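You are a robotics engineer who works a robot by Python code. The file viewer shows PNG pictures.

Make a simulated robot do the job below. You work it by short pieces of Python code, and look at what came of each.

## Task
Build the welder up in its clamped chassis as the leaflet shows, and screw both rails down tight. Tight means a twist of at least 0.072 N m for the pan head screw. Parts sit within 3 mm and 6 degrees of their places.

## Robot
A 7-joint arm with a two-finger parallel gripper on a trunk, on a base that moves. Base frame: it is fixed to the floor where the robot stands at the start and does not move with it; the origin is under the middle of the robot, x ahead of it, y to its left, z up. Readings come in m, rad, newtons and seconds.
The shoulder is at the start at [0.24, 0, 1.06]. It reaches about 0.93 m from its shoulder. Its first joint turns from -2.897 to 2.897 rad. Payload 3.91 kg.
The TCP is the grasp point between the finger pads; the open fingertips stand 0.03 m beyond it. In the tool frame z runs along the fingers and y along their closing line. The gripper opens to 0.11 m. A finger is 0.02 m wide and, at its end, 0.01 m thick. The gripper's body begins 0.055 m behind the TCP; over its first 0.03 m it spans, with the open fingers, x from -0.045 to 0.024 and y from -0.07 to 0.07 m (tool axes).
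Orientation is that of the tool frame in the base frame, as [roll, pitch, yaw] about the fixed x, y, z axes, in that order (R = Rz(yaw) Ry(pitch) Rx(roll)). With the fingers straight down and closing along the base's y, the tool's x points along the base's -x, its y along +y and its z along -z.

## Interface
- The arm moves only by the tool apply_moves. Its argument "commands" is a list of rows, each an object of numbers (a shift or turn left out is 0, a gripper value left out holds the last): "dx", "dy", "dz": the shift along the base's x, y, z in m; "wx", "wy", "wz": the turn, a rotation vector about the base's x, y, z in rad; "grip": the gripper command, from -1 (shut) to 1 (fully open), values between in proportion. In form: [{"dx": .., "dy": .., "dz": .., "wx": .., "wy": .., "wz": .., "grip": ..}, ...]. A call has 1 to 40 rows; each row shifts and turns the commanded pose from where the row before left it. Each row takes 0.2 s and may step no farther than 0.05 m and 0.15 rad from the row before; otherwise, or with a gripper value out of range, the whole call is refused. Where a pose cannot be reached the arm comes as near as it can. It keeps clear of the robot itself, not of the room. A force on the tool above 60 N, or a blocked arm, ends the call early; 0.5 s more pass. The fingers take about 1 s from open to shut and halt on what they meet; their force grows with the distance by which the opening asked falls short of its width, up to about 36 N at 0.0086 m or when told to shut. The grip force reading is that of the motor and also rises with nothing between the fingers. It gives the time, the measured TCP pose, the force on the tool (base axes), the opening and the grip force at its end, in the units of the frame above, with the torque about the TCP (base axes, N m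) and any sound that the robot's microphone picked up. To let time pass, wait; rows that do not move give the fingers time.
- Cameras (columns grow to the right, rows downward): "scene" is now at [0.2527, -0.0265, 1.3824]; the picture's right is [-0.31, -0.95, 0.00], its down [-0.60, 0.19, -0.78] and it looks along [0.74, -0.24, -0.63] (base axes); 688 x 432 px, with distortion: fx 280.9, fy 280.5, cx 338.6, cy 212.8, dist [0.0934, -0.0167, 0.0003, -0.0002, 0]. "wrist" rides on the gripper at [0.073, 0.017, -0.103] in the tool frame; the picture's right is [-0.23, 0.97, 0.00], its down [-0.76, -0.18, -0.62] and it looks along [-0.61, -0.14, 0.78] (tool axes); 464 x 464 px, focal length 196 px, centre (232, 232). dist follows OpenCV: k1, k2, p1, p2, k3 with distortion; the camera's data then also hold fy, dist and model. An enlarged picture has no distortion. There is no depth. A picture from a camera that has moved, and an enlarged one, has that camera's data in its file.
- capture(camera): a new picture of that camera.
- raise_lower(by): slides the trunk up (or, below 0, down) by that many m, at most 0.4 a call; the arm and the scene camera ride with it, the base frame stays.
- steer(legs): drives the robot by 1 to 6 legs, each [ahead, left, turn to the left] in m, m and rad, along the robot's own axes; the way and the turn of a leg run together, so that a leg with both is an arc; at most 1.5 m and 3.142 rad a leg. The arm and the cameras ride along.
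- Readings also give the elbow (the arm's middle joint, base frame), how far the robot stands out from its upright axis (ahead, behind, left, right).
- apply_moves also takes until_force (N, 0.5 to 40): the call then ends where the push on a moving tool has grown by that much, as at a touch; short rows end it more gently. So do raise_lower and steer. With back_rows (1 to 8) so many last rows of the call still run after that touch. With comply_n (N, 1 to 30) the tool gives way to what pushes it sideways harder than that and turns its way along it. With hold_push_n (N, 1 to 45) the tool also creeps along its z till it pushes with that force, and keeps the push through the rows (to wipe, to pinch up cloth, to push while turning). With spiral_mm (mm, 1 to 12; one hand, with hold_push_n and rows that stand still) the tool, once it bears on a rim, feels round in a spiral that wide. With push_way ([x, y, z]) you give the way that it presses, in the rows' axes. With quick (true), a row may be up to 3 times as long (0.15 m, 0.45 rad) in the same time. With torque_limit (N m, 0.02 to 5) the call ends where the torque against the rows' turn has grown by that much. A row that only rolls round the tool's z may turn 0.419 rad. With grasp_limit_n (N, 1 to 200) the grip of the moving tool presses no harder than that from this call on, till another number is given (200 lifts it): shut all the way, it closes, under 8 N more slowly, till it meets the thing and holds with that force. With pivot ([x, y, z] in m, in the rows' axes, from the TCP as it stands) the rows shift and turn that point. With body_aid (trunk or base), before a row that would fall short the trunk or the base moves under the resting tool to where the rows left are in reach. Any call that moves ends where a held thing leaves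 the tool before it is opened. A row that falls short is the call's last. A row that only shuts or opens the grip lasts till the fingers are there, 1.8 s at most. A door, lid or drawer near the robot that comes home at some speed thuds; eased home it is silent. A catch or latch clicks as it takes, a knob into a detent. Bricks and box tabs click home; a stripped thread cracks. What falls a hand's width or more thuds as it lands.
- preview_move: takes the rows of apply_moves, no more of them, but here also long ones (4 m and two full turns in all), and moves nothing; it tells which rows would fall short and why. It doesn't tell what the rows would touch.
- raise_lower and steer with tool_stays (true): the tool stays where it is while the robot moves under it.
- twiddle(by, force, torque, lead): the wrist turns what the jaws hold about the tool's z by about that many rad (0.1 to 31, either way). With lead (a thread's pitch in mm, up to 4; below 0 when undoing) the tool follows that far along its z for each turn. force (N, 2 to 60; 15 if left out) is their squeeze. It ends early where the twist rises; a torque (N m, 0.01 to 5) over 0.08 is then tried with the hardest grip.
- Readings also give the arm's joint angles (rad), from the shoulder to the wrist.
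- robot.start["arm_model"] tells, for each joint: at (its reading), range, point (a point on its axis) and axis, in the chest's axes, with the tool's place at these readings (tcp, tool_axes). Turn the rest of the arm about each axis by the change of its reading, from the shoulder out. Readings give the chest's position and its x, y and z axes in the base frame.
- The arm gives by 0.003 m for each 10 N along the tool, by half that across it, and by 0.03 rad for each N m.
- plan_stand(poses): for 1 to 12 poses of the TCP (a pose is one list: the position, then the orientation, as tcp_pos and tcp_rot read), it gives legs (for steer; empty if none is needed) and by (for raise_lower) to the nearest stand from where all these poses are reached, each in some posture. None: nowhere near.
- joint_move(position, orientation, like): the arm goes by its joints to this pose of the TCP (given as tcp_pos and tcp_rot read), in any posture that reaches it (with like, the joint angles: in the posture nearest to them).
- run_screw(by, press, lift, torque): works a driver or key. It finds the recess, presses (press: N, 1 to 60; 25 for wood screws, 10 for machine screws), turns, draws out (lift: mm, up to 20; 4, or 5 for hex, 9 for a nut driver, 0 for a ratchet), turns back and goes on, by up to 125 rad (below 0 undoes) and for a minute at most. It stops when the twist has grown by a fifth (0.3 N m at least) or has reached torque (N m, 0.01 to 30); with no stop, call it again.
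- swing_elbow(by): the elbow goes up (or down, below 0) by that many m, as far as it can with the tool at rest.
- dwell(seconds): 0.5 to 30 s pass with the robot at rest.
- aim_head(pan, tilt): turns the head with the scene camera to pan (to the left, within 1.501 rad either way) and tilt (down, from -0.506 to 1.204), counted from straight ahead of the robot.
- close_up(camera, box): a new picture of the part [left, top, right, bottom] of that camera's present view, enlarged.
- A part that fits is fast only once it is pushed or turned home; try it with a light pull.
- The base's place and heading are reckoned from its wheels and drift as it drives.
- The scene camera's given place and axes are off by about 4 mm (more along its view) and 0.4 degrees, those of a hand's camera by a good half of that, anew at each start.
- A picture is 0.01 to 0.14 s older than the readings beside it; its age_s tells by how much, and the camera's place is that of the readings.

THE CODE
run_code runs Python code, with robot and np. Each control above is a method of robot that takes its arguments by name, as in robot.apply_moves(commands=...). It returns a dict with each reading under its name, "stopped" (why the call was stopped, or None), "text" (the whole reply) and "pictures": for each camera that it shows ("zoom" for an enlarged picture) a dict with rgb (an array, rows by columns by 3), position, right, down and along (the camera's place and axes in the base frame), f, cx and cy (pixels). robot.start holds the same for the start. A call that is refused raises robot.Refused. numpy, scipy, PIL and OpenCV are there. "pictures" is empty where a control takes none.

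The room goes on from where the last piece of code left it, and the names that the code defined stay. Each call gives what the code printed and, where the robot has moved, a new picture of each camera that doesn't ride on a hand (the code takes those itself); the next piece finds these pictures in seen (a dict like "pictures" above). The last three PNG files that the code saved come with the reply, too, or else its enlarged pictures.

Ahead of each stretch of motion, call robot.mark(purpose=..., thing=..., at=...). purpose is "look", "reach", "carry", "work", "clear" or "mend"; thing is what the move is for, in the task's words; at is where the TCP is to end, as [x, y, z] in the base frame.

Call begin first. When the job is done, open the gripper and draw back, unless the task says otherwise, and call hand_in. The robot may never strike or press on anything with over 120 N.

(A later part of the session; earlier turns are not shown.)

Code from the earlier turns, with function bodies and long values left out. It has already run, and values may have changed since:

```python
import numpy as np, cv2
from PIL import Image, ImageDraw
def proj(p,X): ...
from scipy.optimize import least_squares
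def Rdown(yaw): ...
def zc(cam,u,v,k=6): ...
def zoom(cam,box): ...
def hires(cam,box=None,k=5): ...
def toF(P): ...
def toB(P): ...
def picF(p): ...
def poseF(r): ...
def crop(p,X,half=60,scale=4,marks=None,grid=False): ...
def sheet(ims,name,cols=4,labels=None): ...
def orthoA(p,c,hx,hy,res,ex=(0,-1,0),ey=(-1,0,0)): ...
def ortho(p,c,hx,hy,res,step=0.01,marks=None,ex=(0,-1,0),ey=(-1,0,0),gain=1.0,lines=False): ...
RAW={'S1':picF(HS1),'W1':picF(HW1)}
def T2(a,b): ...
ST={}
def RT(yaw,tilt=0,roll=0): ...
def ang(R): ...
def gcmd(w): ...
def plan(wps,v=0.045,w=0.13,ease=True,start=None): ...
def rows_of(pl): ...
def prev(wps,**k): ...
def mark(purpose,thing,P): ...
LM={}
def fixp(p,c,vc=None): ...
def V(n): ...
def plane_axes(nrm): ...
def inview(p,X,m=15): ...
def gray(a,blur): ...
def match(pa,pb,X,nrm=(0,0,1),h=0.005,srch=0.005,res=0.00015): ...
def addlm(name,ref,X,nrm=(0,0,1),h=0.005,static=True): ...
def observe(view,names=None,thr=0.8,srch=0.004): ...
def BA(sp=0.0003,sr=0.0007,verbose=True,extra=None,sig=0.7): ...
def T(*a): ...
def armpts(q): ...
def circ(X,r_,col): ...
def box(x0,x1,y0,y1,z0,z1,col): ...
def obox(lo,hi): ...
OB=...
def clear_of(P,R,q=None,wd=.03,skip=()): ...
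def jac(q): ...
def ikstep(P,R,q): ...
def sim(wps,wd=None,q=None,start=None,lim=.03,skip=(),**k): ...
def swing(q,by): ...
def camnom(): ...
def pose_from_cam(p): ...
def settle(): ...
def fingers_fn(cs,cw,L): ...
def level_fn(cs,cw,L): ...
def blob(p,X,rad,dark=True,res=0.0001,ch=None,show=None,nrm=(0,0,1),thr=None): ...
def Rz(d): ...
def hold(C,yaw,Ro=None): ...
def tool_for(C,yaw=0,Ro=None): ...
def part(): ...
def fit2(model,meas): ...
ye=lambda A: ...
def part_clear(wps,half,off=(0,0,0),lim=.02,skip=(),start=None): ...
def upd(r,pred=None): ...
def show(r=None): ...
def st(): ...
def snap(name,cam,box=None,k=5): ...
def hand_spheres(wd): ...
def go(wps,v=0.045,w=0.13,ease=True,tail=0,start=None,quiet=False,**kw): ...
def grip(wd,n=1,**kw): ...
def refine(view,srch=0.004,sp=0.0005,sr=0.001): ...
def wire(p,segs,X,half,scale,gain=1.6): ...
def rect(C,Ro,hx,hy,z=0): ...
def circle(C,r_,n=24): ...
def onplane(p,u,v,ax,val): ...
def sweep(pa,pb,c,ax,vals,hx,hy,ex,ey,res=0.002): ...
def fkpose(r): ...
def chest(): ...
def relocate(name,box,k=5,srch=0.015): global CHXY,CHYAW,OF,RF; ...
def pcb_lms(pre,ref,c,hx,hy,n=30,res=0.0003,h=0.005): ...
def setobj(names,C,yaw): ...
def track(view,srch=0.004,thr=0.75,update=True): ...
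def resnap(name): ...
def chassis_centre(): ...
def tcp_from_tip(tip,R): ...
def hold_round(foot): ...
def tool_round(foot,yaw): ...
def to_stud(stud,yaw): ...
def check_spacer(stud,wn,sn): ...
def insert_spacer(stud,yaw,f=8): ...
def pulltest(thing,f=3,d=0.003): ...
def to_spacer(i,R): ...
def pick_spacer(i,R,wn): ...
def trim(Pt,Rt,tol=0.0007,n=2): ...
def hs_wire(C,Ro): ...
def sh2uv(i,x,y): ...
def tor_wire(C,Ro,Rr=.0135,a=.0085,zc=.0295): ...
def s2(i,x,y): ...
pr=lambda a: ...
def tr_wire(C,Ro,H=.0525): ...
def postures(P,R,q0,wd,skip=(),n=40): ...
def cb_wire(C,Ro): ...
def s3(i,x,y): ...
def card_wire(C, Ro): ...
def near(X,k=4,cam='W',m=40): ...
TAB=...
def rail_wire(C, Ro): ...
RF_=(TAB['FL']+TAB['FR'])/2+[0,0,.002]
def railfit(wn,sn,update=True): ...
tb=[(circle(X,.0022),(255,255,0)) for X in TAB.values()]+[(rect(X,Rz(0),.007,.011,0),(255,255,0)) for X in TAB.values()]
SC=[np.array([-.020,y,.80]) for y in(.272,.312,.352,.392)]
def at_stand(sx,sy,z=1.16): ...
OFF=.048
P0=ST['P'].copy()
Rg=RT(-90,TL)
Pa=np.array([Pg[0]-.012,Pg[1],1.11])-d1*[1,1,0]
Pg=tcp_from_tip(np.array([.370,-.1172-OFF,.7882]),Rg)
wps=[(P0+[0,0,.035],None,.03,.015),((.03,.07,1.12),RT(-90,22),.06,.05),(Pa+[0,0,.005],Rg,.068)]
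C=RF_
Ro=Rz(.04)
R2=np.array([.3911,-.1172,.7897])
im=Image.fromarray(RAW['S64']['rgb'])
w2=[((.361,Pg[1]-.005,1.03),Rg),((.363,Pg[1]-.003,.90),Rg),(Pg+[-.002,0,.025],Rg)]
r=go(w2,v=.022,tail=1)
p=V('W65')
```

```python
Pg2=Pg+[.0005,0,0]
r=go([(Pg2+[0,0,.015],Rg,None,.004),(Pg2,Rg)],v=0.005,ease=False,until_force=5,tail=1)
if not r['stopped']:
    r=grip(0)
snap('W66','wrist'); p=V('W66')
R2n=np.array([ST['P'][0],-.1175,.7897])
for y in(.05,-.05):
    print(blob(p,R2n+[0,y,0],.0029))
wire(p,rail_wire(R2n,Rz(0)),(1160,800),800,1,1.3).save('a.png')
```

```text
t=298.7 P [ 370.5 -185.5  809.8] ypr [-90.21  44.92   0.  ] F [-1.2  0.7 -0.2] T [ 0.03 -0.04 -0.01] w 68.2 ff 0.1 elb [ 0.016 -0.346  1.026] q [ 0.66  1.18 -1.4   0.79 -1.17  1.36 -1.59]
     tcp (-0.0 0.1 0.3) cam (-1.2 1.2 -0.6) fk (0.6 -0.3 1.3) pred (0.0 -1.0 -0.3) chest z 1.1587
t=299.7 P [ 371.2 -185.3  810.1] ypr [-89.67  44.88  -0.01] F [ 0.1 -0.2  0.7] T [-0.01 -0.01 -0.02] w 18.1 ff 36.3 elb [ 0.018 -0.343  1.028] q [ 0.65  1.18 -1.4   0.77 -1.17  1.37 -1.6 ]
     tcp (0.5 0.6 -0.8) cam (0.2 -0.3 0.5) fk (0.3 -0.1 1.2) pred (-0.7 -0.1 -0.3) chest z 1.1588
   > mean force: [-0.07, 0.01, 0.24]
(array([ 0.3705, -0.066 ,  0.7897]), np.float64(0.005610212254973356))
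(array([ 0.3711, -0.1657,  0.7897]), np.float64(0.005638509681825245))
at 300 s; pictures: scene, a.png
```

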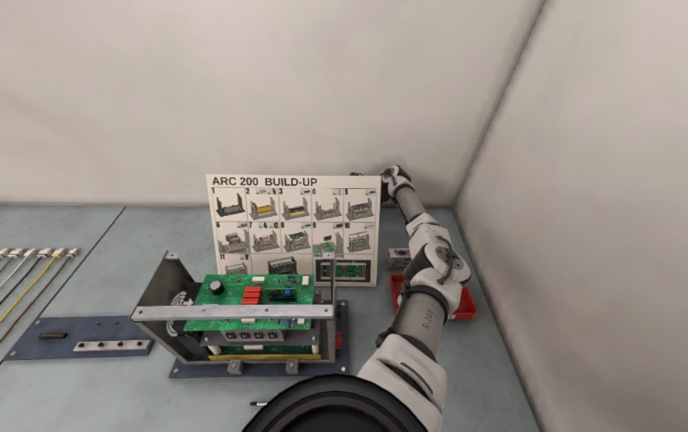

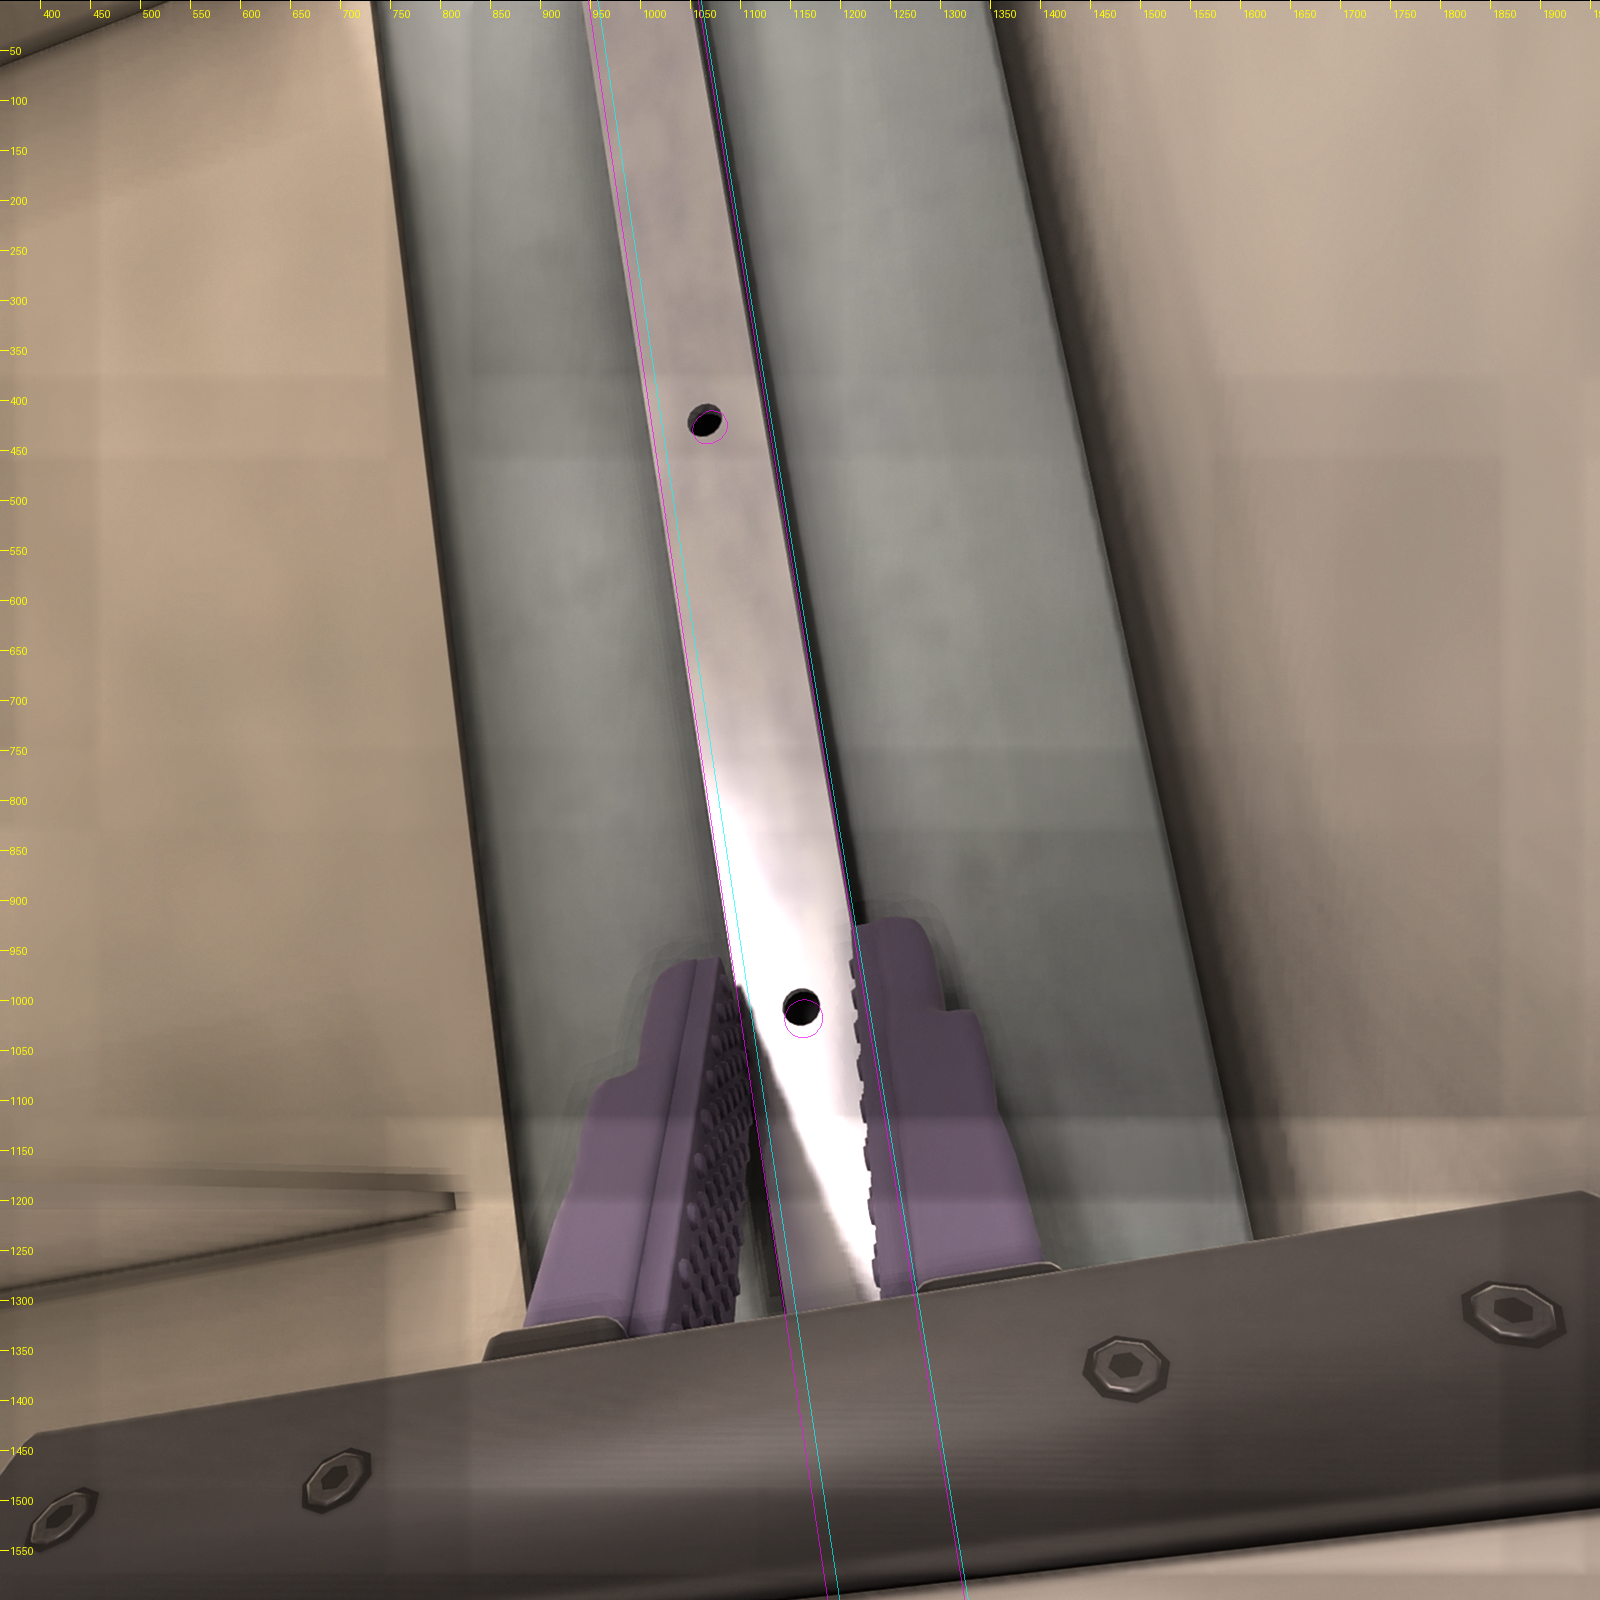

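```python
hold((.3708,-.11585,.7897),0.34)
RB_=(TAB['BL']+TAB['BR'])/2+[0,0,.002]
ST['load']=1.0;P0=ST['P'].copy()
w3=[(P0+[-.003,0,.025],None,None,.01),((.363,P0[1],.90),None),((.361,P0[1],1.05),None,None,.02),((.350,P0[1],1.125),None)]
q=sim(w3,lim=.03);part_clear(w3,np.array([.0095,.157,.0048]),(0,0,-.0048),lim=.06)
mark('carry','second rail',tool_for(RB_,0)[0])
r=go(w3,v=.024,tail=1);st()
snap('W67','wrist'); p=V('W67');C,Ro=part()
for y in(.05,-.05):
    print(np.round((blob(p,C+Ro@[0,y,0],.0029,nrm=Ro[:,2])[0]-(C+Ro@[0,y,0]))*1e3,2))
snap('S65','scene',[200,100,400,200],k=5)
sheet([wire(p,rail_wire(C,Ro),(1160,800),800,.55,1.3),wire(V('S65'),rail_wire(C,Ro),C,440,1,1.3)],'a.png',2)
```

```text
sim: ikerr 0.0000 q [ 0.78  1.56 -1.22  1.09 -1.    1.59 -1.16] elb [ 0.01  -0.397  1.168] | finger-bench 3@0%, body-wallBack 5@0%, body-leaflet 17@62%, wrist-wallBack 17@0%, forearm-wallBack 27@0%, camera-wallBack 28@0%
part: bench 0.1@0%, stand 40.6@2%, gusR 51.2@2%, gusL 54.5@2%, wallBack 59.8@0%
t=303.3 P [ 350.8 -187.  1125.2] ypr [-89.81  45.01   0.02] F [ 0.  -0.1 -1.2] T [-0.06  0.01 -0.02] w 17.8 ff 36.2 elb [ 0.012 -0.397  1.168] q [ 0.78  1.56 -1.21  1.08 -1.01  1.6  -1.16]
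     tcp (0.5 -0.1 -0.1) cam (-0.3 0.1 0.7) fk (0.7 -1.3 1.1) pred (-0.8 1.7 -0.2) chest z 1.1587
     part [ 350.58 -117.49 1105.01] rot [0.13 0.02 0.22]
[-0.09  0.81  0.  ]
[-0.01  0.22  0.  ]
at 303 s; pictures: scene, a.png
```

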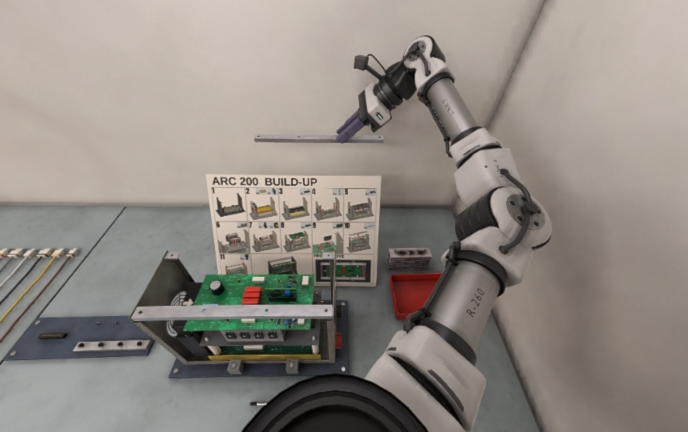

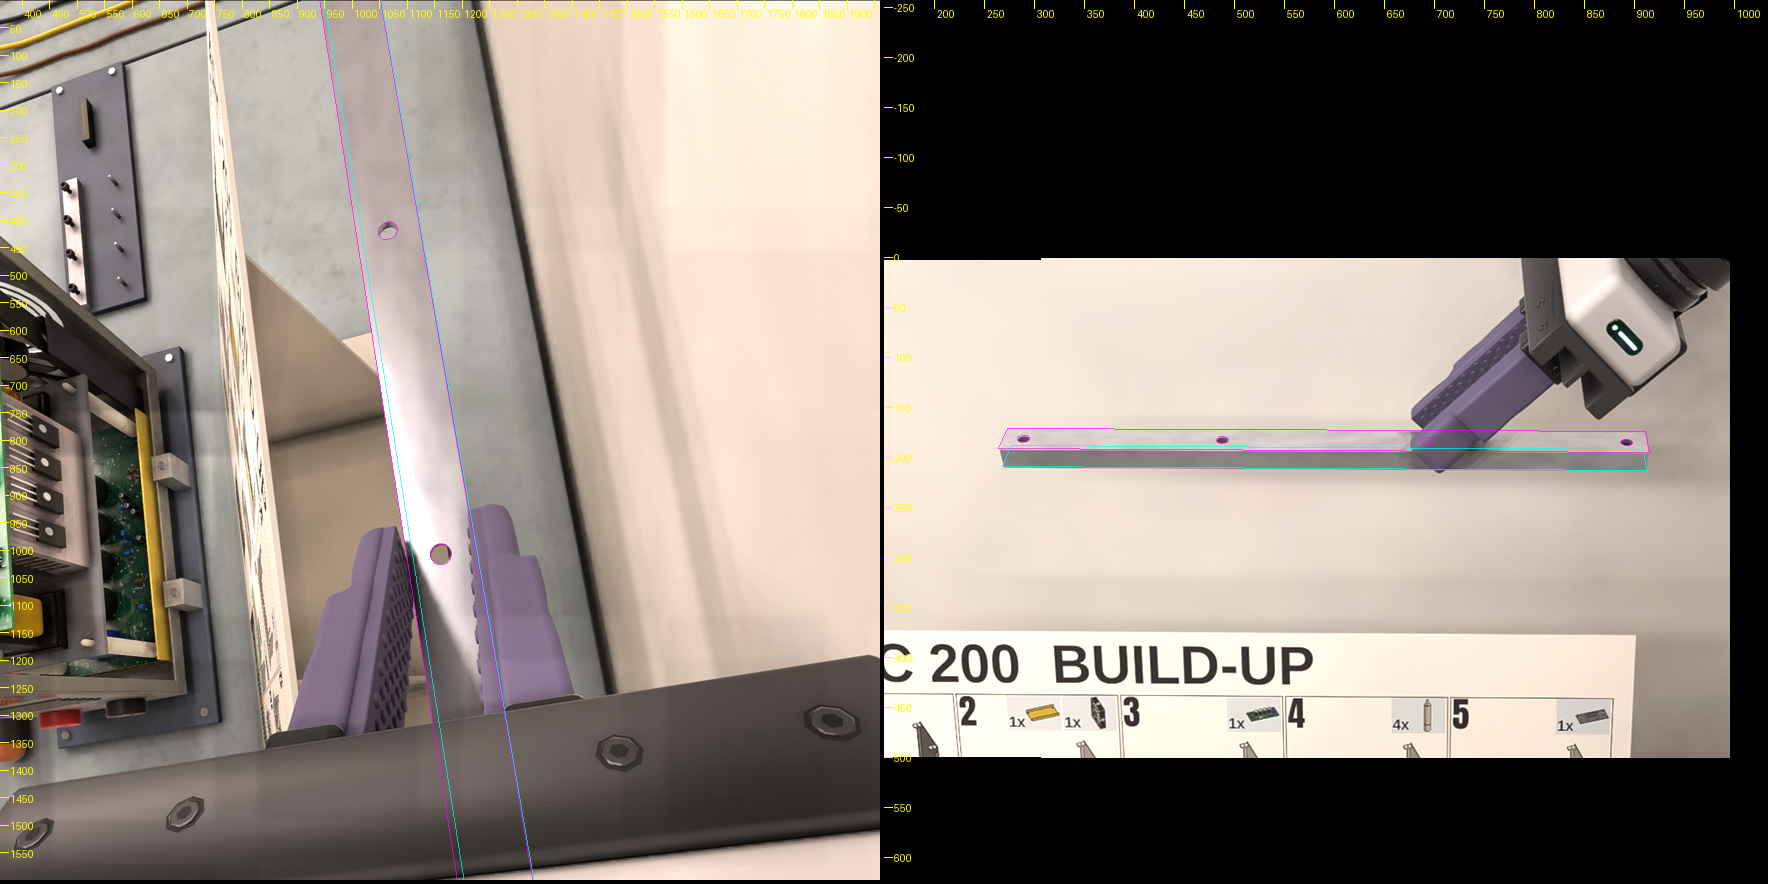

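```python
r=robot.steer(legs=[[-0.117,0.165,0]]); ST['r']=r; print(r['stopped'])
relocate('S66',[180,140,520,380]); st()
Ph,Rh=tool_for(RB_+[0,0,.0185],0.04)
wps=[((Ph[0]+.03,Ph[1],1.115),Rh,None,.04),((Ph[0],Ph[1],1.09),Rh,None,.015),(Ph,Rh)]
q=sim(wps,lim=.05);part_clear(wps,np.array([.0095,.157,.0048]),(0,0,-.0048),lim=.06);prev(wps)
```

```text
None
relocate 62 shift [-0.31  1.14  0.03] yaw -0.099 med res 0.06
relocate 60 shift [-0.   -0.01  0.03] yaw 0.001 med res 0.06
chest [-0.4888 -0.0087] [-0.4889 -0.0094  1.1587] yaw 0.55
t=305.5 P [ 233.3  -25.1 1125.4] ypr [-89.76  44.99  -0.05] F [ 0.1  0.2 -0.7] T [-0.12  0.01  0.01] w 17.8 ff 35.6 elb [-0.105 -0.237  1.17 ] q [ 0.78  1.56 -1.21  1.08 -1.01  1.6  -1.16]
     tcp (0.0 0.7 0.0) cam (0.0 -0.4 -0.7) fk (0.3 -0.6 1.1) pred - chest z 1.1587
     part [ 233.05   44.47 1105.13] rot [ 0.11 -0.02  0.23]
sim: ikerr 0.0000 q [ 1.31  1.35 -1.26  1.84 -1.03  1.52 -0.99] elb [-0.262 -0.34   1.091] | 
part: wallR 8.0@100%, wallL 8.1@100%, tabBL 11.4@100%, tabBR 11.4@100%, flBL 24.9@100%, flBR 24.9@100%, cboard 56.9@100%, card 57.6@100%
7 rows: every row is in reach
at 305 s; pictures: scene, 2563_zoom.png, 2564_zoom.png, 2565_zoom.png
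```

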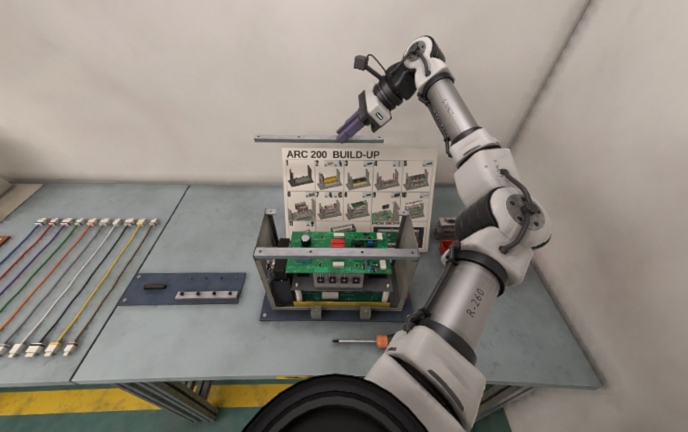

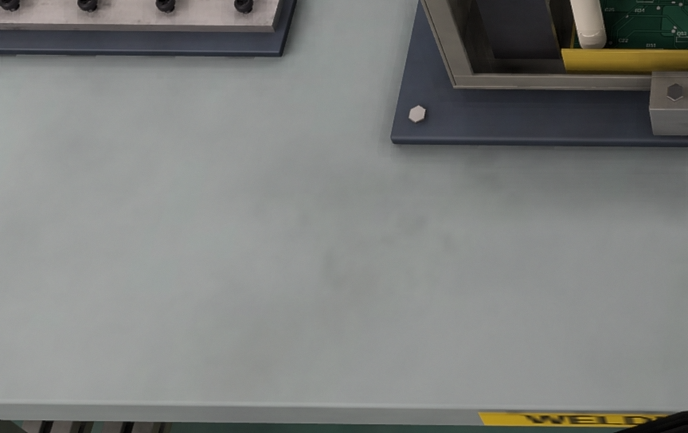

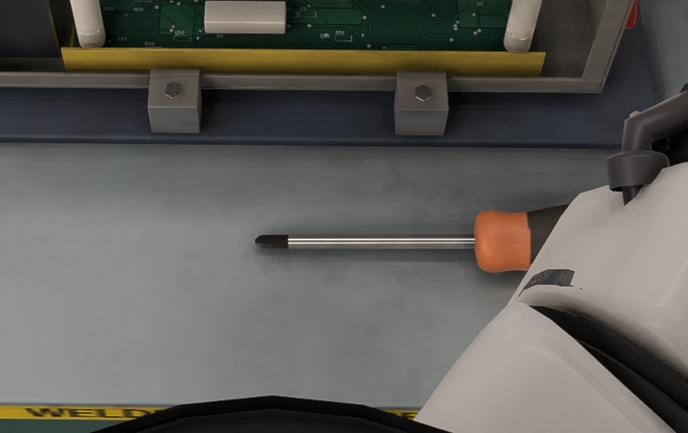

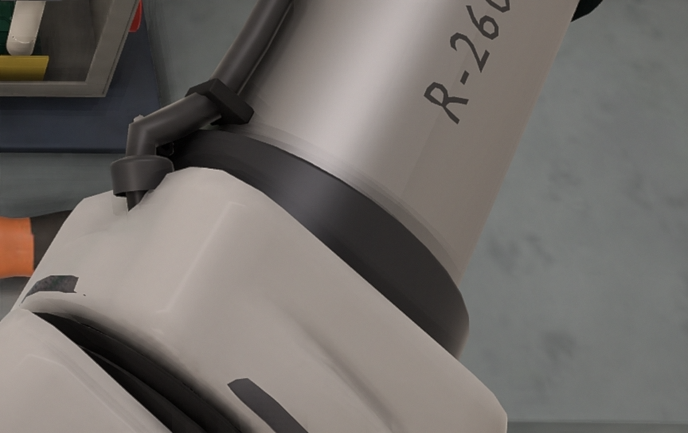

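```python
r=go(wps,v=.024,tail=2);st()
snap('W68','wrist'); refine('W68'); st(); C,Ro=part()
snap('S67','scene',[240,150,450,270],k=6); observe('S67'); BA(sp=.0005,sr=.001,verbose=['S67'])
sheet([wire(V('W68'),rail_wire(C,Ro)+tb,(1100,600),600,.52,1.2)]+[wire(V('S67'),rail_wire(C,Ro)+tb,C+Ro@[0,y,-.008],62,5,1.3) for y in(.14,-.14)],'a.png',3)
```

```text
t=308.1 P [  55.8  -71.2 1065.5] ypr [-89.77  45.    -0.04] F [ 0.1 -0.4 -1.6] T [-0.09  0.02  0.  ] w 17.8 ff 36.0 elb [-0.258 -0.339  1.085] q [ 1.31  1.34 -1.25  1.83 -1.04  1.53 -0.99]
     tcp (0.0 -0.5 0.7) cam (0.6 0.8 -1.2) fk (0.4 -0.8 0.4) pred (-0.3 0.1 1.4) chest z 1.1586
   > mean force: [0.09, -0.01, -1.14]
     part [  55.62   -1.7  1045.28] rot [ 0.12 -0.02  0.21]
scene [ 1.98 -2.78 -3.47 -5.61 -0.43 -1.28] +- [0.29 0.41 0.31 0.49 0.37 0.35]
wrist [ 0.82  0.98  2.76  1.81 -3.22 -3.21] +- [0.09 0.18 0.25 0.36 0.37 0.35]
W68 39 med 0.24 >3px: 0 [ 0.04 -0.21 -0.44 -0.1  -0.06 -0.01]
tool now [  55.9  -71.4 1065.1] [-89.77  44.99  -0.05]
     part [  55.66   -1.91 1044.83] rot [ 0.11 -0.03  0.21]
scene [ 1.98 -2.78 -3.47 -5.61 -0.43 -1.27] +- [0.29 0.41 0.31 0.49 0.37 0.34]
wrist [ 0.82  0.98  2.76  1.82 -3.22 -3.21] +- [0.09 0.18 0.25 0.36 0.37 0.35]
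S67 27 med 0.10 >3px: 0 [-0.04  0.    0.06  0.03  0.   -0.05]
at 308 s; pictures: scene, a.png
```

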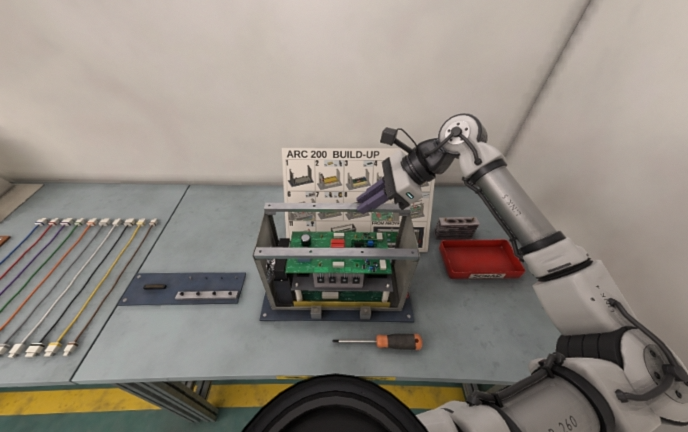

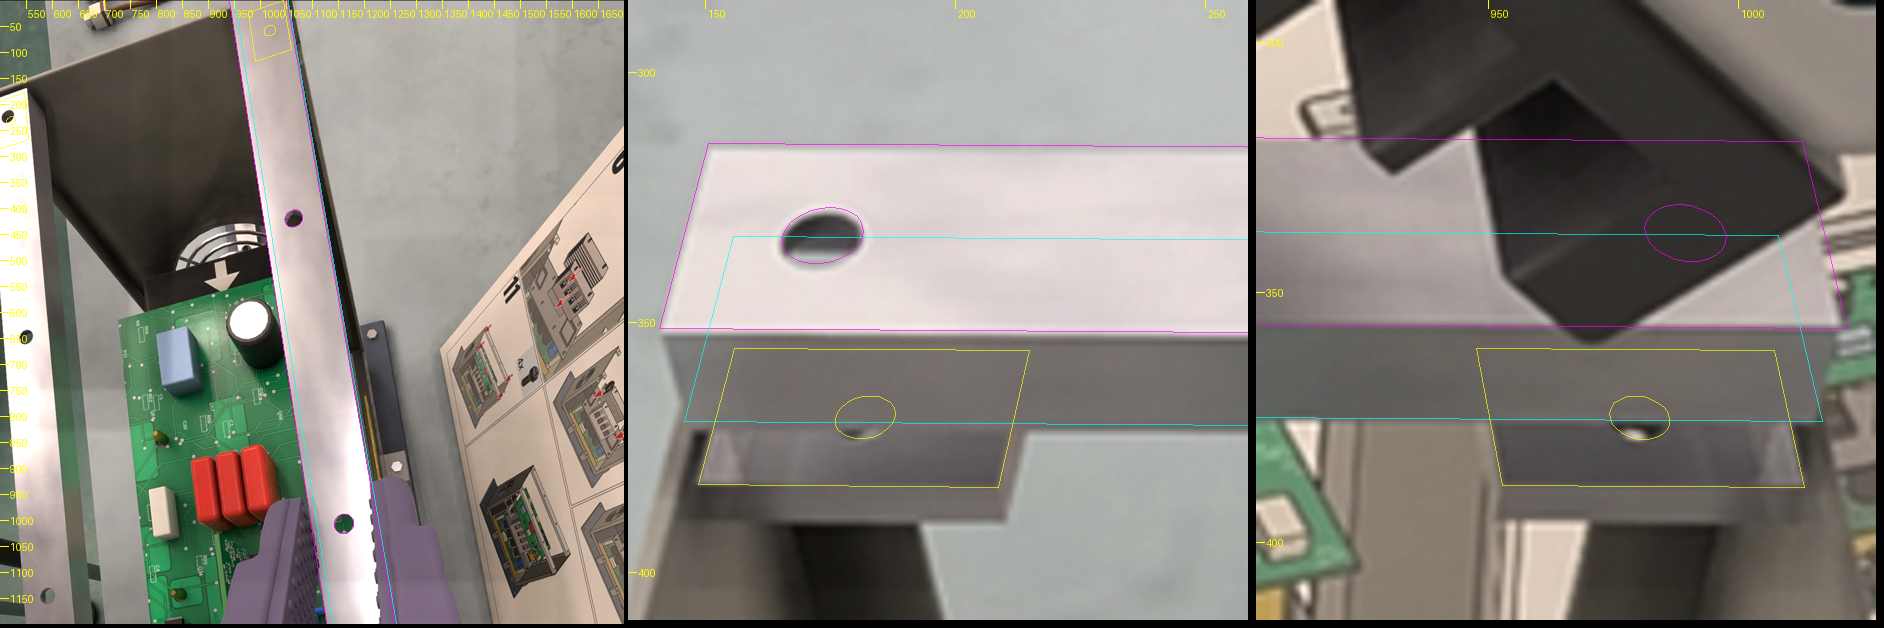

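```python
P1,R1_=tool_for(RB_+[0,0,.0125],-0.02);Pe,Re=tool_for(RB_+[0,0,-.004],-0.02)
r=go([(P1,R1_,None,.001),(Pe,Re)],v=0.0018,ease=False,until_force=5); st()
snap('W69','wrist'); refine('W69'); st(); C,Ro=part()
snap('S68','scene',[240,150,450,270],k=6); observe('S68',[n for n in LM if LM[n]['static'] and not n.startswith('tab')]); BA(sp=.0005,sr=.001,verbose=['S68'])
sheet([wire(V('W69'),rail_wire(C,Ro)+tb,(1100,600),600,.52,1.2)]+[wire(V('S68'),rail_wire(RB_,Rz(.04))+tb,C+Ro@[0,y,-.008],62,5,1.3) for y in(.14,-.14)],'a.png',3)
```

```text
t=311.5 P [  55.7  -71.2 1048.5] ypr [-90.21  44.98  -0.05] F [-0.5 -0.1  1.5] T [ 0.02 -0.    0.04] w 17.8 ff 36.0 elb [-0.264 -0.335  1.077] q [ 1.32  1.31 -1.27  1.84 -1.07  1.51 -1.  ]
     tcp (0.4 0.9 0.5) cam (-0.9 0.0 0.0) fk (0.4 -0.7 0.6) pred - chest z 1.1586
   > stopped in row 12: the force on the tool changed by as much as was asked; the commanded pose now lies on the row's line, as far along as the tool got
     part [  56.09   -1.7  1028.25] rot [ 0.1  -0.03 -0.23]
scene [ 1.99 -2.78 -3.44 -5.64 -0.45 -1.28] +- [0.29 0.4  0.3  0.49 0.37 0.34]
wrist [ 0.82  0.96  2.79  1.82 -3.2  -3.23] +- [0.09 0.17 0.24 0.35 0.36 0.35]
W69 35 med 0.22 >3px: 0 [-0.13  0.17  0.09 -0.   -0.4   0.27]
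tool now [  55.6  -71.1 1048.6] [-90.17  44.98  -0.08]
     part [  55.95   -1.54 1028.34] rot [ 0.1  -0.05 -0.22]
scene [ 1.99 -2.78 -3.44 -5.64 -0.45 -1.28] +- [0.29 0.4  0.3  0.49 0.37 0.34]
wrist [ 0.82  0.96  2.79  1.82 -3.2  -3.23] +- [0.09 0.17 0.24 0.35 0.36 0.35]
S68 32 med 0.08 >3px: 0 [-0.05  0.03  0.06  0.07  0.01  0.03]
at 311 s; pictures: scene, a.png
```

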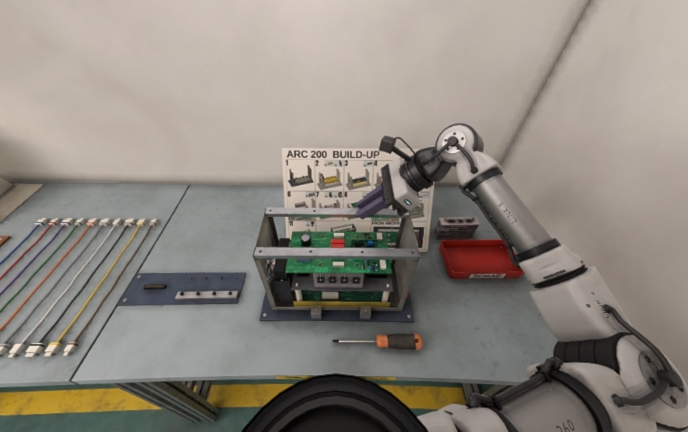

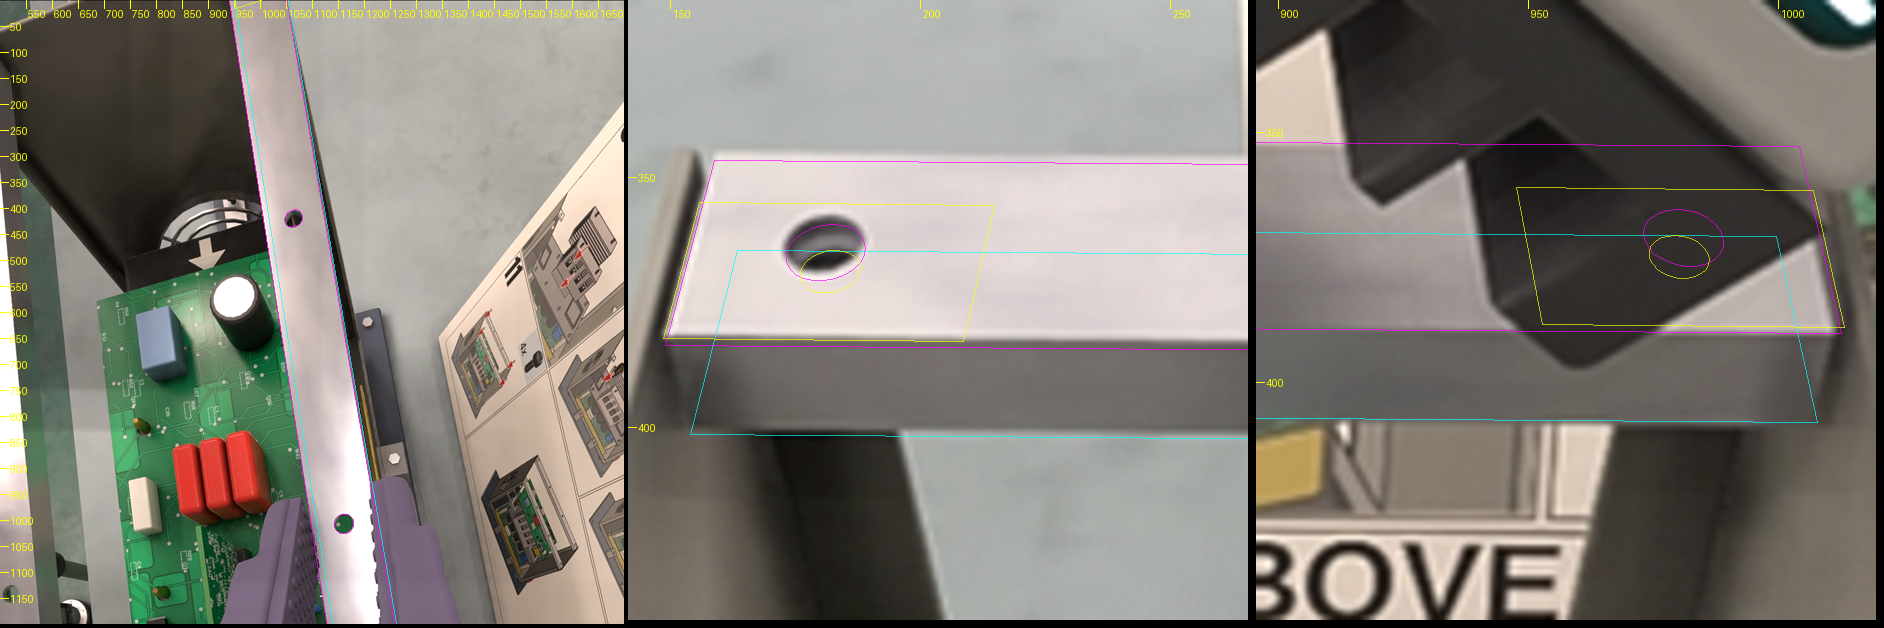

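```python
for n in('tabBL','tabBR'): LM[n]['static']=False
def scr_wire(H,ax=(0,0,1.),L=.010):  # H: middle of the head's top
    ax=np.array(ax,float);ex,ey=plane_axes(ax);t=np.linspace(0,2*np.pi,40)[:,None];cr=lambda d,r:H-ax*d+r*(np.cos(t)*ex+np.sin(t)*ey)
    return [(cr(0,.0036),(255,0,255)),(cr(.001,.0045),(0,255,255)),(cr(.004,.0045),(0,255,255)),(cr(.004+L,.0025),(0,255,0))]
def headfit(H,views,show=None):
    """fit the head's place to its dark outline in several views"""
    ph=np.radians(np.arange(0,360,15));H=np.array(H,float)
    t=np.linspace(0,2*np.pi,72)[:,None];pts=np.vstack([np.c_[r*np.cos(t),r*np.sin(t),0*t-d] for r,d in((.0036,0),(.0045,.001),(.0045,.004))])
    for it in range(2):
        data=[]
        for n in views:
            p=V(n);g=gray(p['rgb'][...,:],0) if False else None
            uv=proj(p,H+pts);u0,v0=(uv.min(0)-40).astype(int);u0=max(u0,0);v0=max(v0,0);G=gray(np.ascontiguousarray(p['rgb'][v0:int(uv[:,1].max())+40,u0:int(uv[:,0].max())+40]),0.6)
            s=np.ptp(uv[:,0])/9.0; dn=proj(p,H-[0,0,.004])-proj(p,H);dn/=np.linalg.norm(dn)
            for a in ph:
                d=np.array([np.cos(a),np.sin(a)])
                if d@dn>.6: continue
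                k=np.argmax(uv@d);ts=np.linspace(-1.3,1.3,53)*s;L=uv[k]+ts[:,None]*d-[u0,v0]
                pr_=cv2.remap(G,L[None,:,0].astype(np.float32),L[None,:,1].astype(np.float32),cv2.INTER_LINEAR)[0];gr=np.gradient(pr_);j=np.argmax(gr)
                if gr[j]>1.0 and 2<j<50: data.append((p,d,uv[k]@d+ts[j],s))
        f=lambda e:np.array([((proj(p,H+e+pts)@d).max()-m)/s for p,d,m,s in data])
        sol=least_squares(f,np.zeros(3),loss='cauchy',f_scale=.1,x_scale=.001,diff_step=None);H=H+sol.x
    return H,np.median(abs(sol.fun)),len(data)
SV=[('W43','W44','W25','W59','W60','W22'),('W60','W25','W22','W59','W43','W7'),('W25','W22','W31','W51','W30','W24'),('W31','W51','W30','W22','W21','W2')]
ims=[]
for i in range(4):
    H,e,k=headfit((-.0205,.2715+.04*i,.8015),SV[i]);SC[i]=H;print(np.round(H*1e3,2),round(e,3),k)
    for n in SV[i]:
        p=V(n);h=int(.011*p['f']/np.linalg.norm(H-p['position']));ims.append(wire(p,scr_wire(H,L=.0052),H-[0,0,.003],h,160/h,2))
sheet(ims,'a.png',6,[n for a in SV for n in a])
```

```text
[-19.65 273.24 801.82] 0.089 102
[-19.73 313.19 801.52] 0.108 92
[-19.6  353.22 801.54] 0.182 82
[-19.79 393.03 801.26] 0.156 69
at 311 s; pictures: a.png
```

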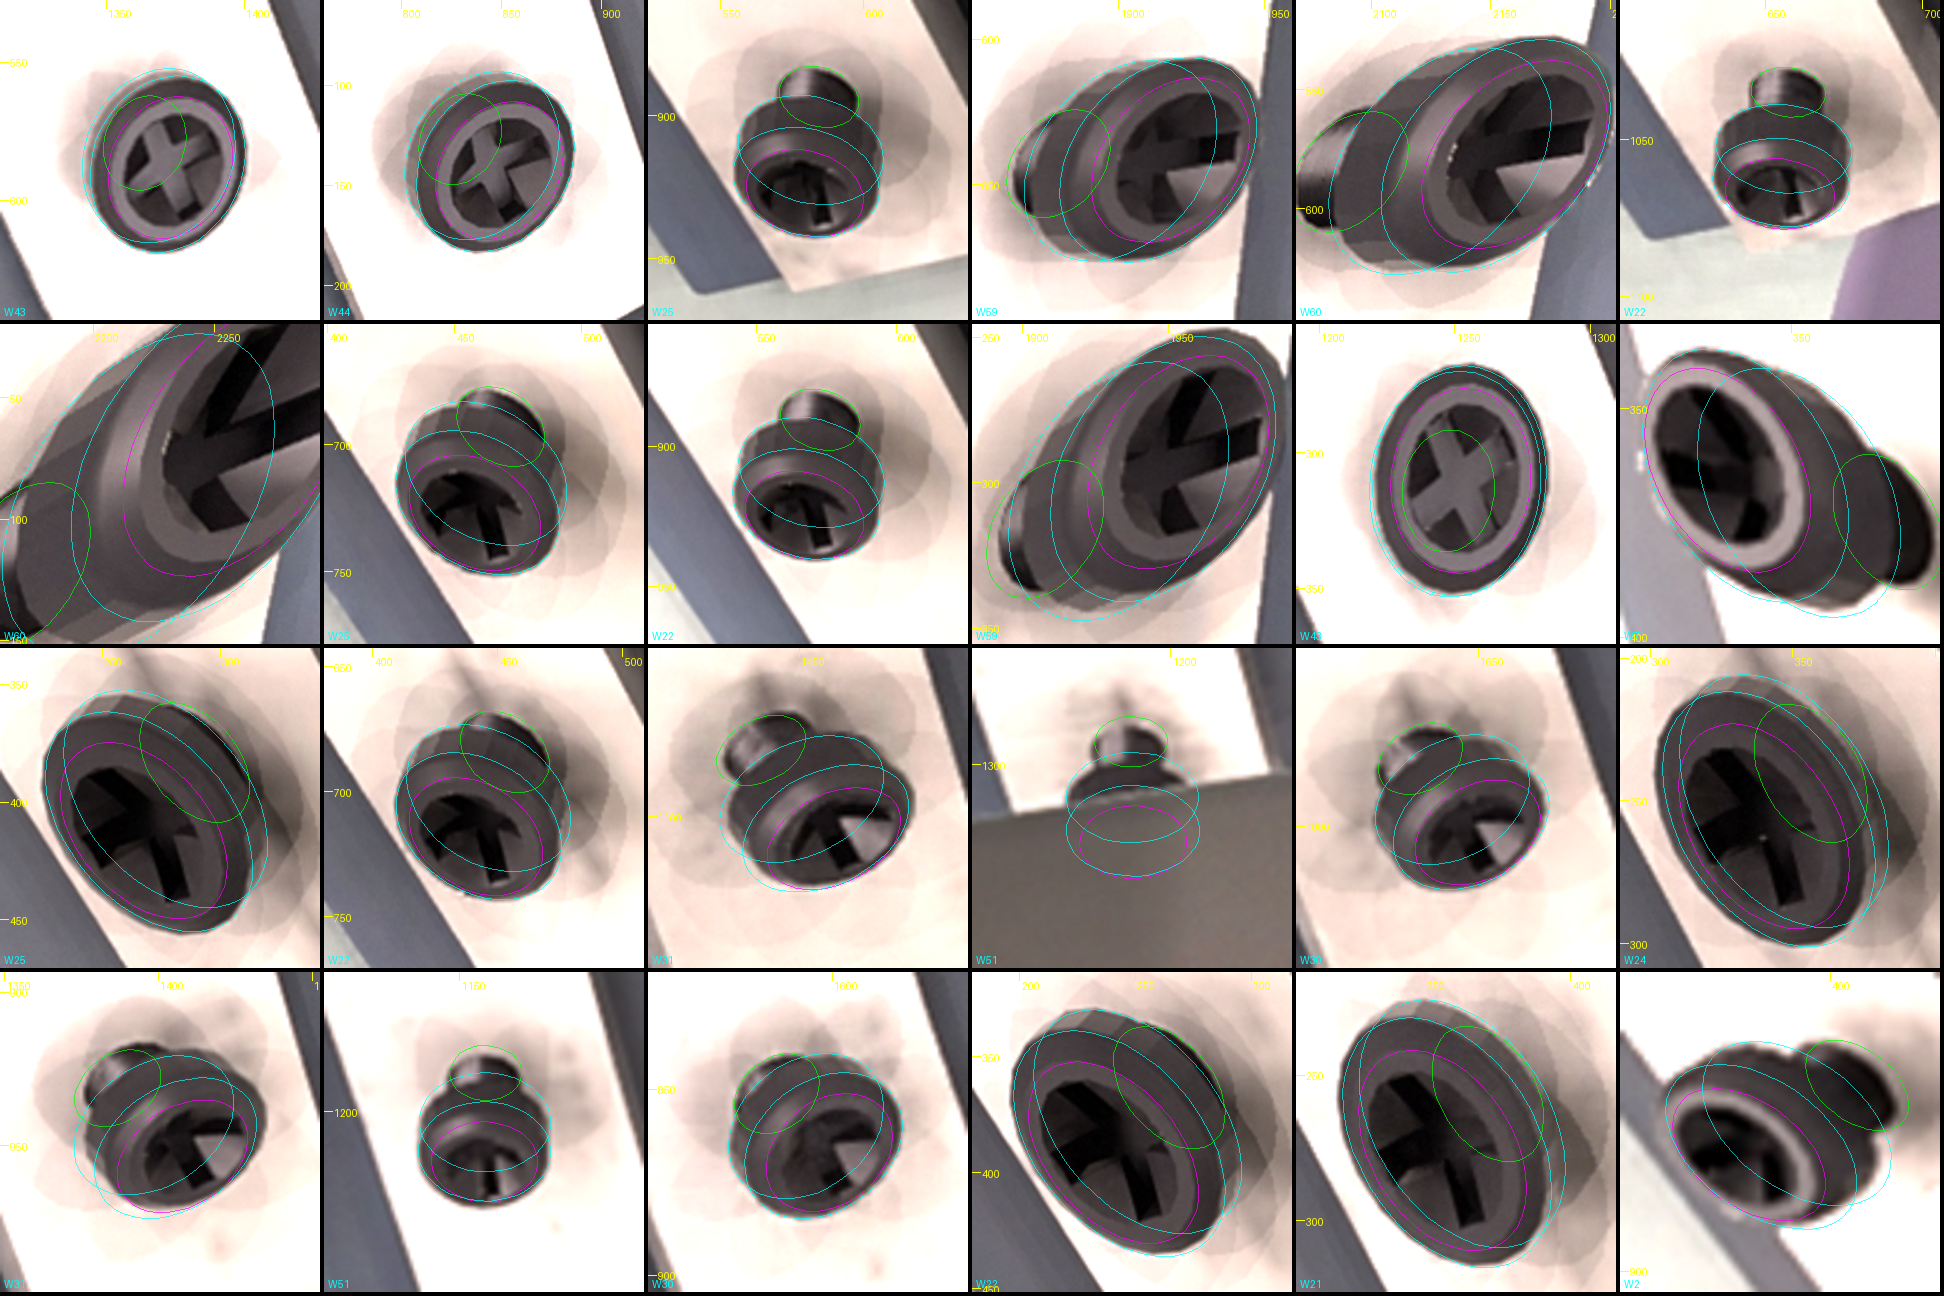

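```python
SC=[np.array([-.0197,.2732+.04*i,.8017]) for i in range(4)]
OB['railB']=obox((.046,-.159,1.018),(.065,.156,1.028));OB['bar']=obox((-.028,.255,.78),(-.011,.41,.7925))
P0=ST['P'].copy();ST['simshift']=0
wps=[(P0+[0,-.012,.03],None,.03,.015),((.02,-.05,1.11),RT(-80,20),.024,.03),((-.0197,-.036,1.11),RT(-60),.02)]
q=sim(wps,wd=.03,skip=('railB',),lim=.04)
d=at_stand(-.39,.30);print(d)
Pq=wps[-1][0]+d*[1,1,0]
for yw in(-90,-45,-20):
    S=SC[0]+[0,0,.025];print('yaw',yw)
    q5=sim([(S+[0,0,.1],RT(yw)),(S,RT(yw))],q=q,wd=.02,start=(Pq,RT(-60)),lim=.04,skip=('bar','bench'))
    if yw==-45:
      for k,X in TAB.items():
        print(k,end=' ');sim([(S+[0,0,.28],RT(yw)),(X+[0,0,.085],RT(yw)),(X+[0,0,.045],RT(yw))],q=q5,wd=.009,start=(S,RT(yw)),lim=0)
ST['simshift']=0
```

```text
sim: ikerr 0.0000 q [ 1.19  1.74 -1.21  2.16 -1.22  1.77 -1.05] elb [-0.225 -0.322  1.232] | box-wallR 33@0%, box-tabBR 34@0%, finger-card 38@0%
[-0.0013  0.3089  0.0014]
yaw -90
sim: ikerr 0.0000 q [ 1.2   1.44 -1.88  2.19 -1.86  1.4  -0.52] elb [-0.225 -0.016  1.102] | forearm-wallL 0@100%, forearm-railF 4@100%, forearm-tabFL 4@100%, forearm-flFL 14@100%
yaw -45
sim: ikerr 0.0000 q [ 1.21  1.39 -1.85  2.19 -1.88  1.45 -1.32] elb [-0.231 -0.015  1.085] | forearm-wallL -2@100%, forearm-railF 1@100%, forearm-tabFL 2@100%, forearm-flFL 10@100%
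FL sim: ikerr 0.0000 q [ 1.52  1.57 -1.23  2.21 -1.36  1.84 -1.63] elb [-0.336 -0.057  1.173] | forearm-wallL -2@0%
BL sim: ikerr 0.0000 q [ 1.27  1.63 -1.32  1.86 -1.44  1.8  -1.73] elb [-0.249 -0.031  1.191] | forearm-wallL -2@0%
FR sim: ikerr 0.0000 q [ 1.67  1.56 -1.26  1.51 -1.6   1.88 -2.51] elb [-0.388 -0.061  1.168] | forearm-wallL -2@0%
BR sim: ikerr 0.0000 q [ 1.36  1.63 -1.33  1.14 -1.61  1.81 -2.56] elb [-0.28  -0.042  1.191] | forearm-wallL -2@0%
yaw -20
sim: ikerr 0.0000 q [ 1.22  1.36 -1.84  2.19 -1.9   1.48 -1.77] elb [-0.234 -0.015  1.077] | forearm-wallL -3@100%, forearm-railF 1@100%, forearm-tabFL 1@100%, forearm-flFL 8@100%
at 311 s; pictures: none, as the robot has not moved
```

```python
for sx,sy in((-.39,.30),(-.39,.35),(-.36,.36),(-.34,.38),(-.42,.32)):
    at_stand(sx,sy);print('stand',sx,sy)
    for i in(0,1):
        S=SC[i]+[0,0,.025];res=postures(S,RT(-60),[1.21,1.39,-1.85,2.19,-1.88,1.45,-1.1],.02,skip=('bar',),n=14)
        res.sort(key=lambda a:armpts(a[2])[2][3][2])
        print('  ',i,[(round(float(armpts(a[2])[2][3][2]),2),round(a[0]*1e3)) for a in res if armpts(a[2])[2][3][2]>1.05][::2])
    q_,e=ikstep(TAB['BR']+[0,0,.033],RT(-60),[1.36,1.63,-1.33,1.14,-1.61,1.81,-2.3]);q_,e=ikstep(TAB['BR']+[0,0,.033],RT(-60),q_);print('   BR',np.round(q_,2),round(e,4))
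ST['simshift']=0
```

```text
stand -0.39 0.3
   0 [(1.06, -4), (1.11, 1), (1.16, 13), (1.2, 28), (1.25, 43), (1.28, 53), (1.31, 57)]
   1 [(1.05, 2), (1.1, 7), (1.15, 23), (1.2, 42), (1.24, 62), (1.28, 78), (1.31, 92)]
   BR [ 1.37  1.62 -1.34  1.16 -1.62  1.8  -2.3 ] 0.0
stand -0.39 0.35
   0 [(1.07, 9), (1.12, 13), (1.17, 22), (1.21, 35), (1.25, 48), (1.29, 55), (1.32, 59)]
   1 [(1.06, 19), (1.11, 22), (1.16, 34), (1.21, 51), (1.25, 69), (1.29, 84), (1.32, 96)]
   BR [ 1.3   1.64 -1.36  0.91 -1.65  1.78 -2.48] 0.0
stand -0.36 0.36
   0 [(1.07, 10), (1.12, 13), (1.17, 22), (1.22, 35), (1.26, 49), (1.3, 55), (1.33, 59)]
   1 [(1.06, 18), (1.11, 21), (1.16, 33), (1.21, 51), (1.25, 70), (1.29, 84), (1.32, 96)]
   BR [ 1.39  1.63 -1.35  1.   -1.64  1.79 -2.48] 0.0
stand -0.34 0.38
   0 [(1.05, 16), (1.1, 15), (1.15, 21), (1.2, 32), (1.25, 45), (1.28, 54), (1.32, 58)]
   1 [(1.07, 23), (1.12, 26), (1.17, 38), (1.22, 54), (1.26, 72), (1.3, 86), (1.33, 97)]
   BR [ 1.42  1.63 -1.35  0.98 -1.65  1.79 -2.53] 0.0
stand -0.42 0.32
   0 [(1.06, 5), (1.11, 8), (1.16, 18), (1.2, 31), (1.25, 45), (1.28, 54), (1.31, 58)]
   1 [(1.06, 14), (1.1, 17), (1.15, 30), (1.2, 47), (1.24, 66), (1.28, 81), (1.31, 94), (1.33, 99)]
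   BR [ 1.24  1.64 -1.36  0.92 -1.64  1.78 -2.41] 0.0
at 311 s; pictures: none, as the robot has not moved
```

```python
mark('clear','second rail',P0+[0,-.012,.05])
ST['load']=0
grip(.03); ST['cmd']=None
mark('reach','pan head screw',SC[0]+[0,0,.025])
wps=[(P0+[0,-.012,.03],None,.03,.015),((.02,-.085,1.11),RT(-75,20),.024,.03),((-.040,-.096,1.105),RT(-45),.02)]
r=go(wps,v=.04)
snap('S69','scene',[240,150,450,270],k=6); observe('S69')
snap('W70','wrist')
ims=[wire(V('S69'),rail_wire(C_,Rz(.04))+tb,C_+[0,y,-.004],50,4,1.3) for C_ in(RF_,RB_) for y in(.145,-.145)]
r=robot.steer(legs=[[0.022,0.37,0]]); ST['r']=r; print(r['stopped'])
relocate('S70',[330,140,640,380])
ims+=[wire(V('S70'),rail_wire(C_,Rz(.04))+tb,C_+[0,y,-.004],50,4,1.3) for C_ in(RF_,RB_) for y in(.145,-.145)]
sheet(ims,'a.png',4)
```

```text
t=312.0 P [  55.7  -71.1 1048.5] ypr [-90.21  44.98  -0.06] F [ 0.6  0.5 -0.1] T [ 0.03 -0.02 -0.01] w 30.0 ff 0.0 elb [-0.264 -0.335  1.077] q [ 1.32  1.31 -1.27  1.84 -1.07  1.51 -1.  ]
     tcp (0.5 0.7 0.4) cam (-0.8 -0.1 -0.1) fk (0.5 -0.8 0.6) pred (-0.1 0.1 0.1) chest z 1.1586
   > mean force: [-0.01, 0.25, 0.17]
t=314.8 P [ -39.4  -96.  1104.7] ypr [-44.92  -0.27   0.12] F [-0.6  0.6  0.3] T [ 0.   -0.01  0.  ] w 19.8 ff 0.0 elb [-0.298 -0.343  1.26 ] q [ 1.41  1.82 -1.24  2.2  -1.18  1.68 -1.5 ]
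     tcp (0.7 0.3 0.7) cam (0.1 -1.2 -0.4) fk (0.4 -0.7 0.4) pred (-0.6 -0.0 0.3) chest z 1.1589
None
relocate 45 shift [ 1.5   2.3  -0.11] yaw 0.048 med res 0.06
relocate 43 shift [-0.    0.   -0.11] yaw 0.000 med res 0.04
chest [-0.4706  0.3678] [-0.4708  0.3688  1.1592] yaw 0.74
t=318.4 P [ -21.   282.2 1104.6] ypr [-44.78  -0.21  -0.01] F [ 0.3 -0.1  0.3] T [-0.   -0.03  0.01] w 19.8 ff 0.0 elb [-0.281  0.031  1.258] q [ 1.41  1.82 -1.24  2.2  -1.18  1.68 -1.5 ]
     tcp (-0.2 0.0 -0.4) cam (0.5 -0.3 0.0) fk (0.4 -0.6 0.9) pred - chest z 1.1592
at 318 s; pictures: scene, a.png
```

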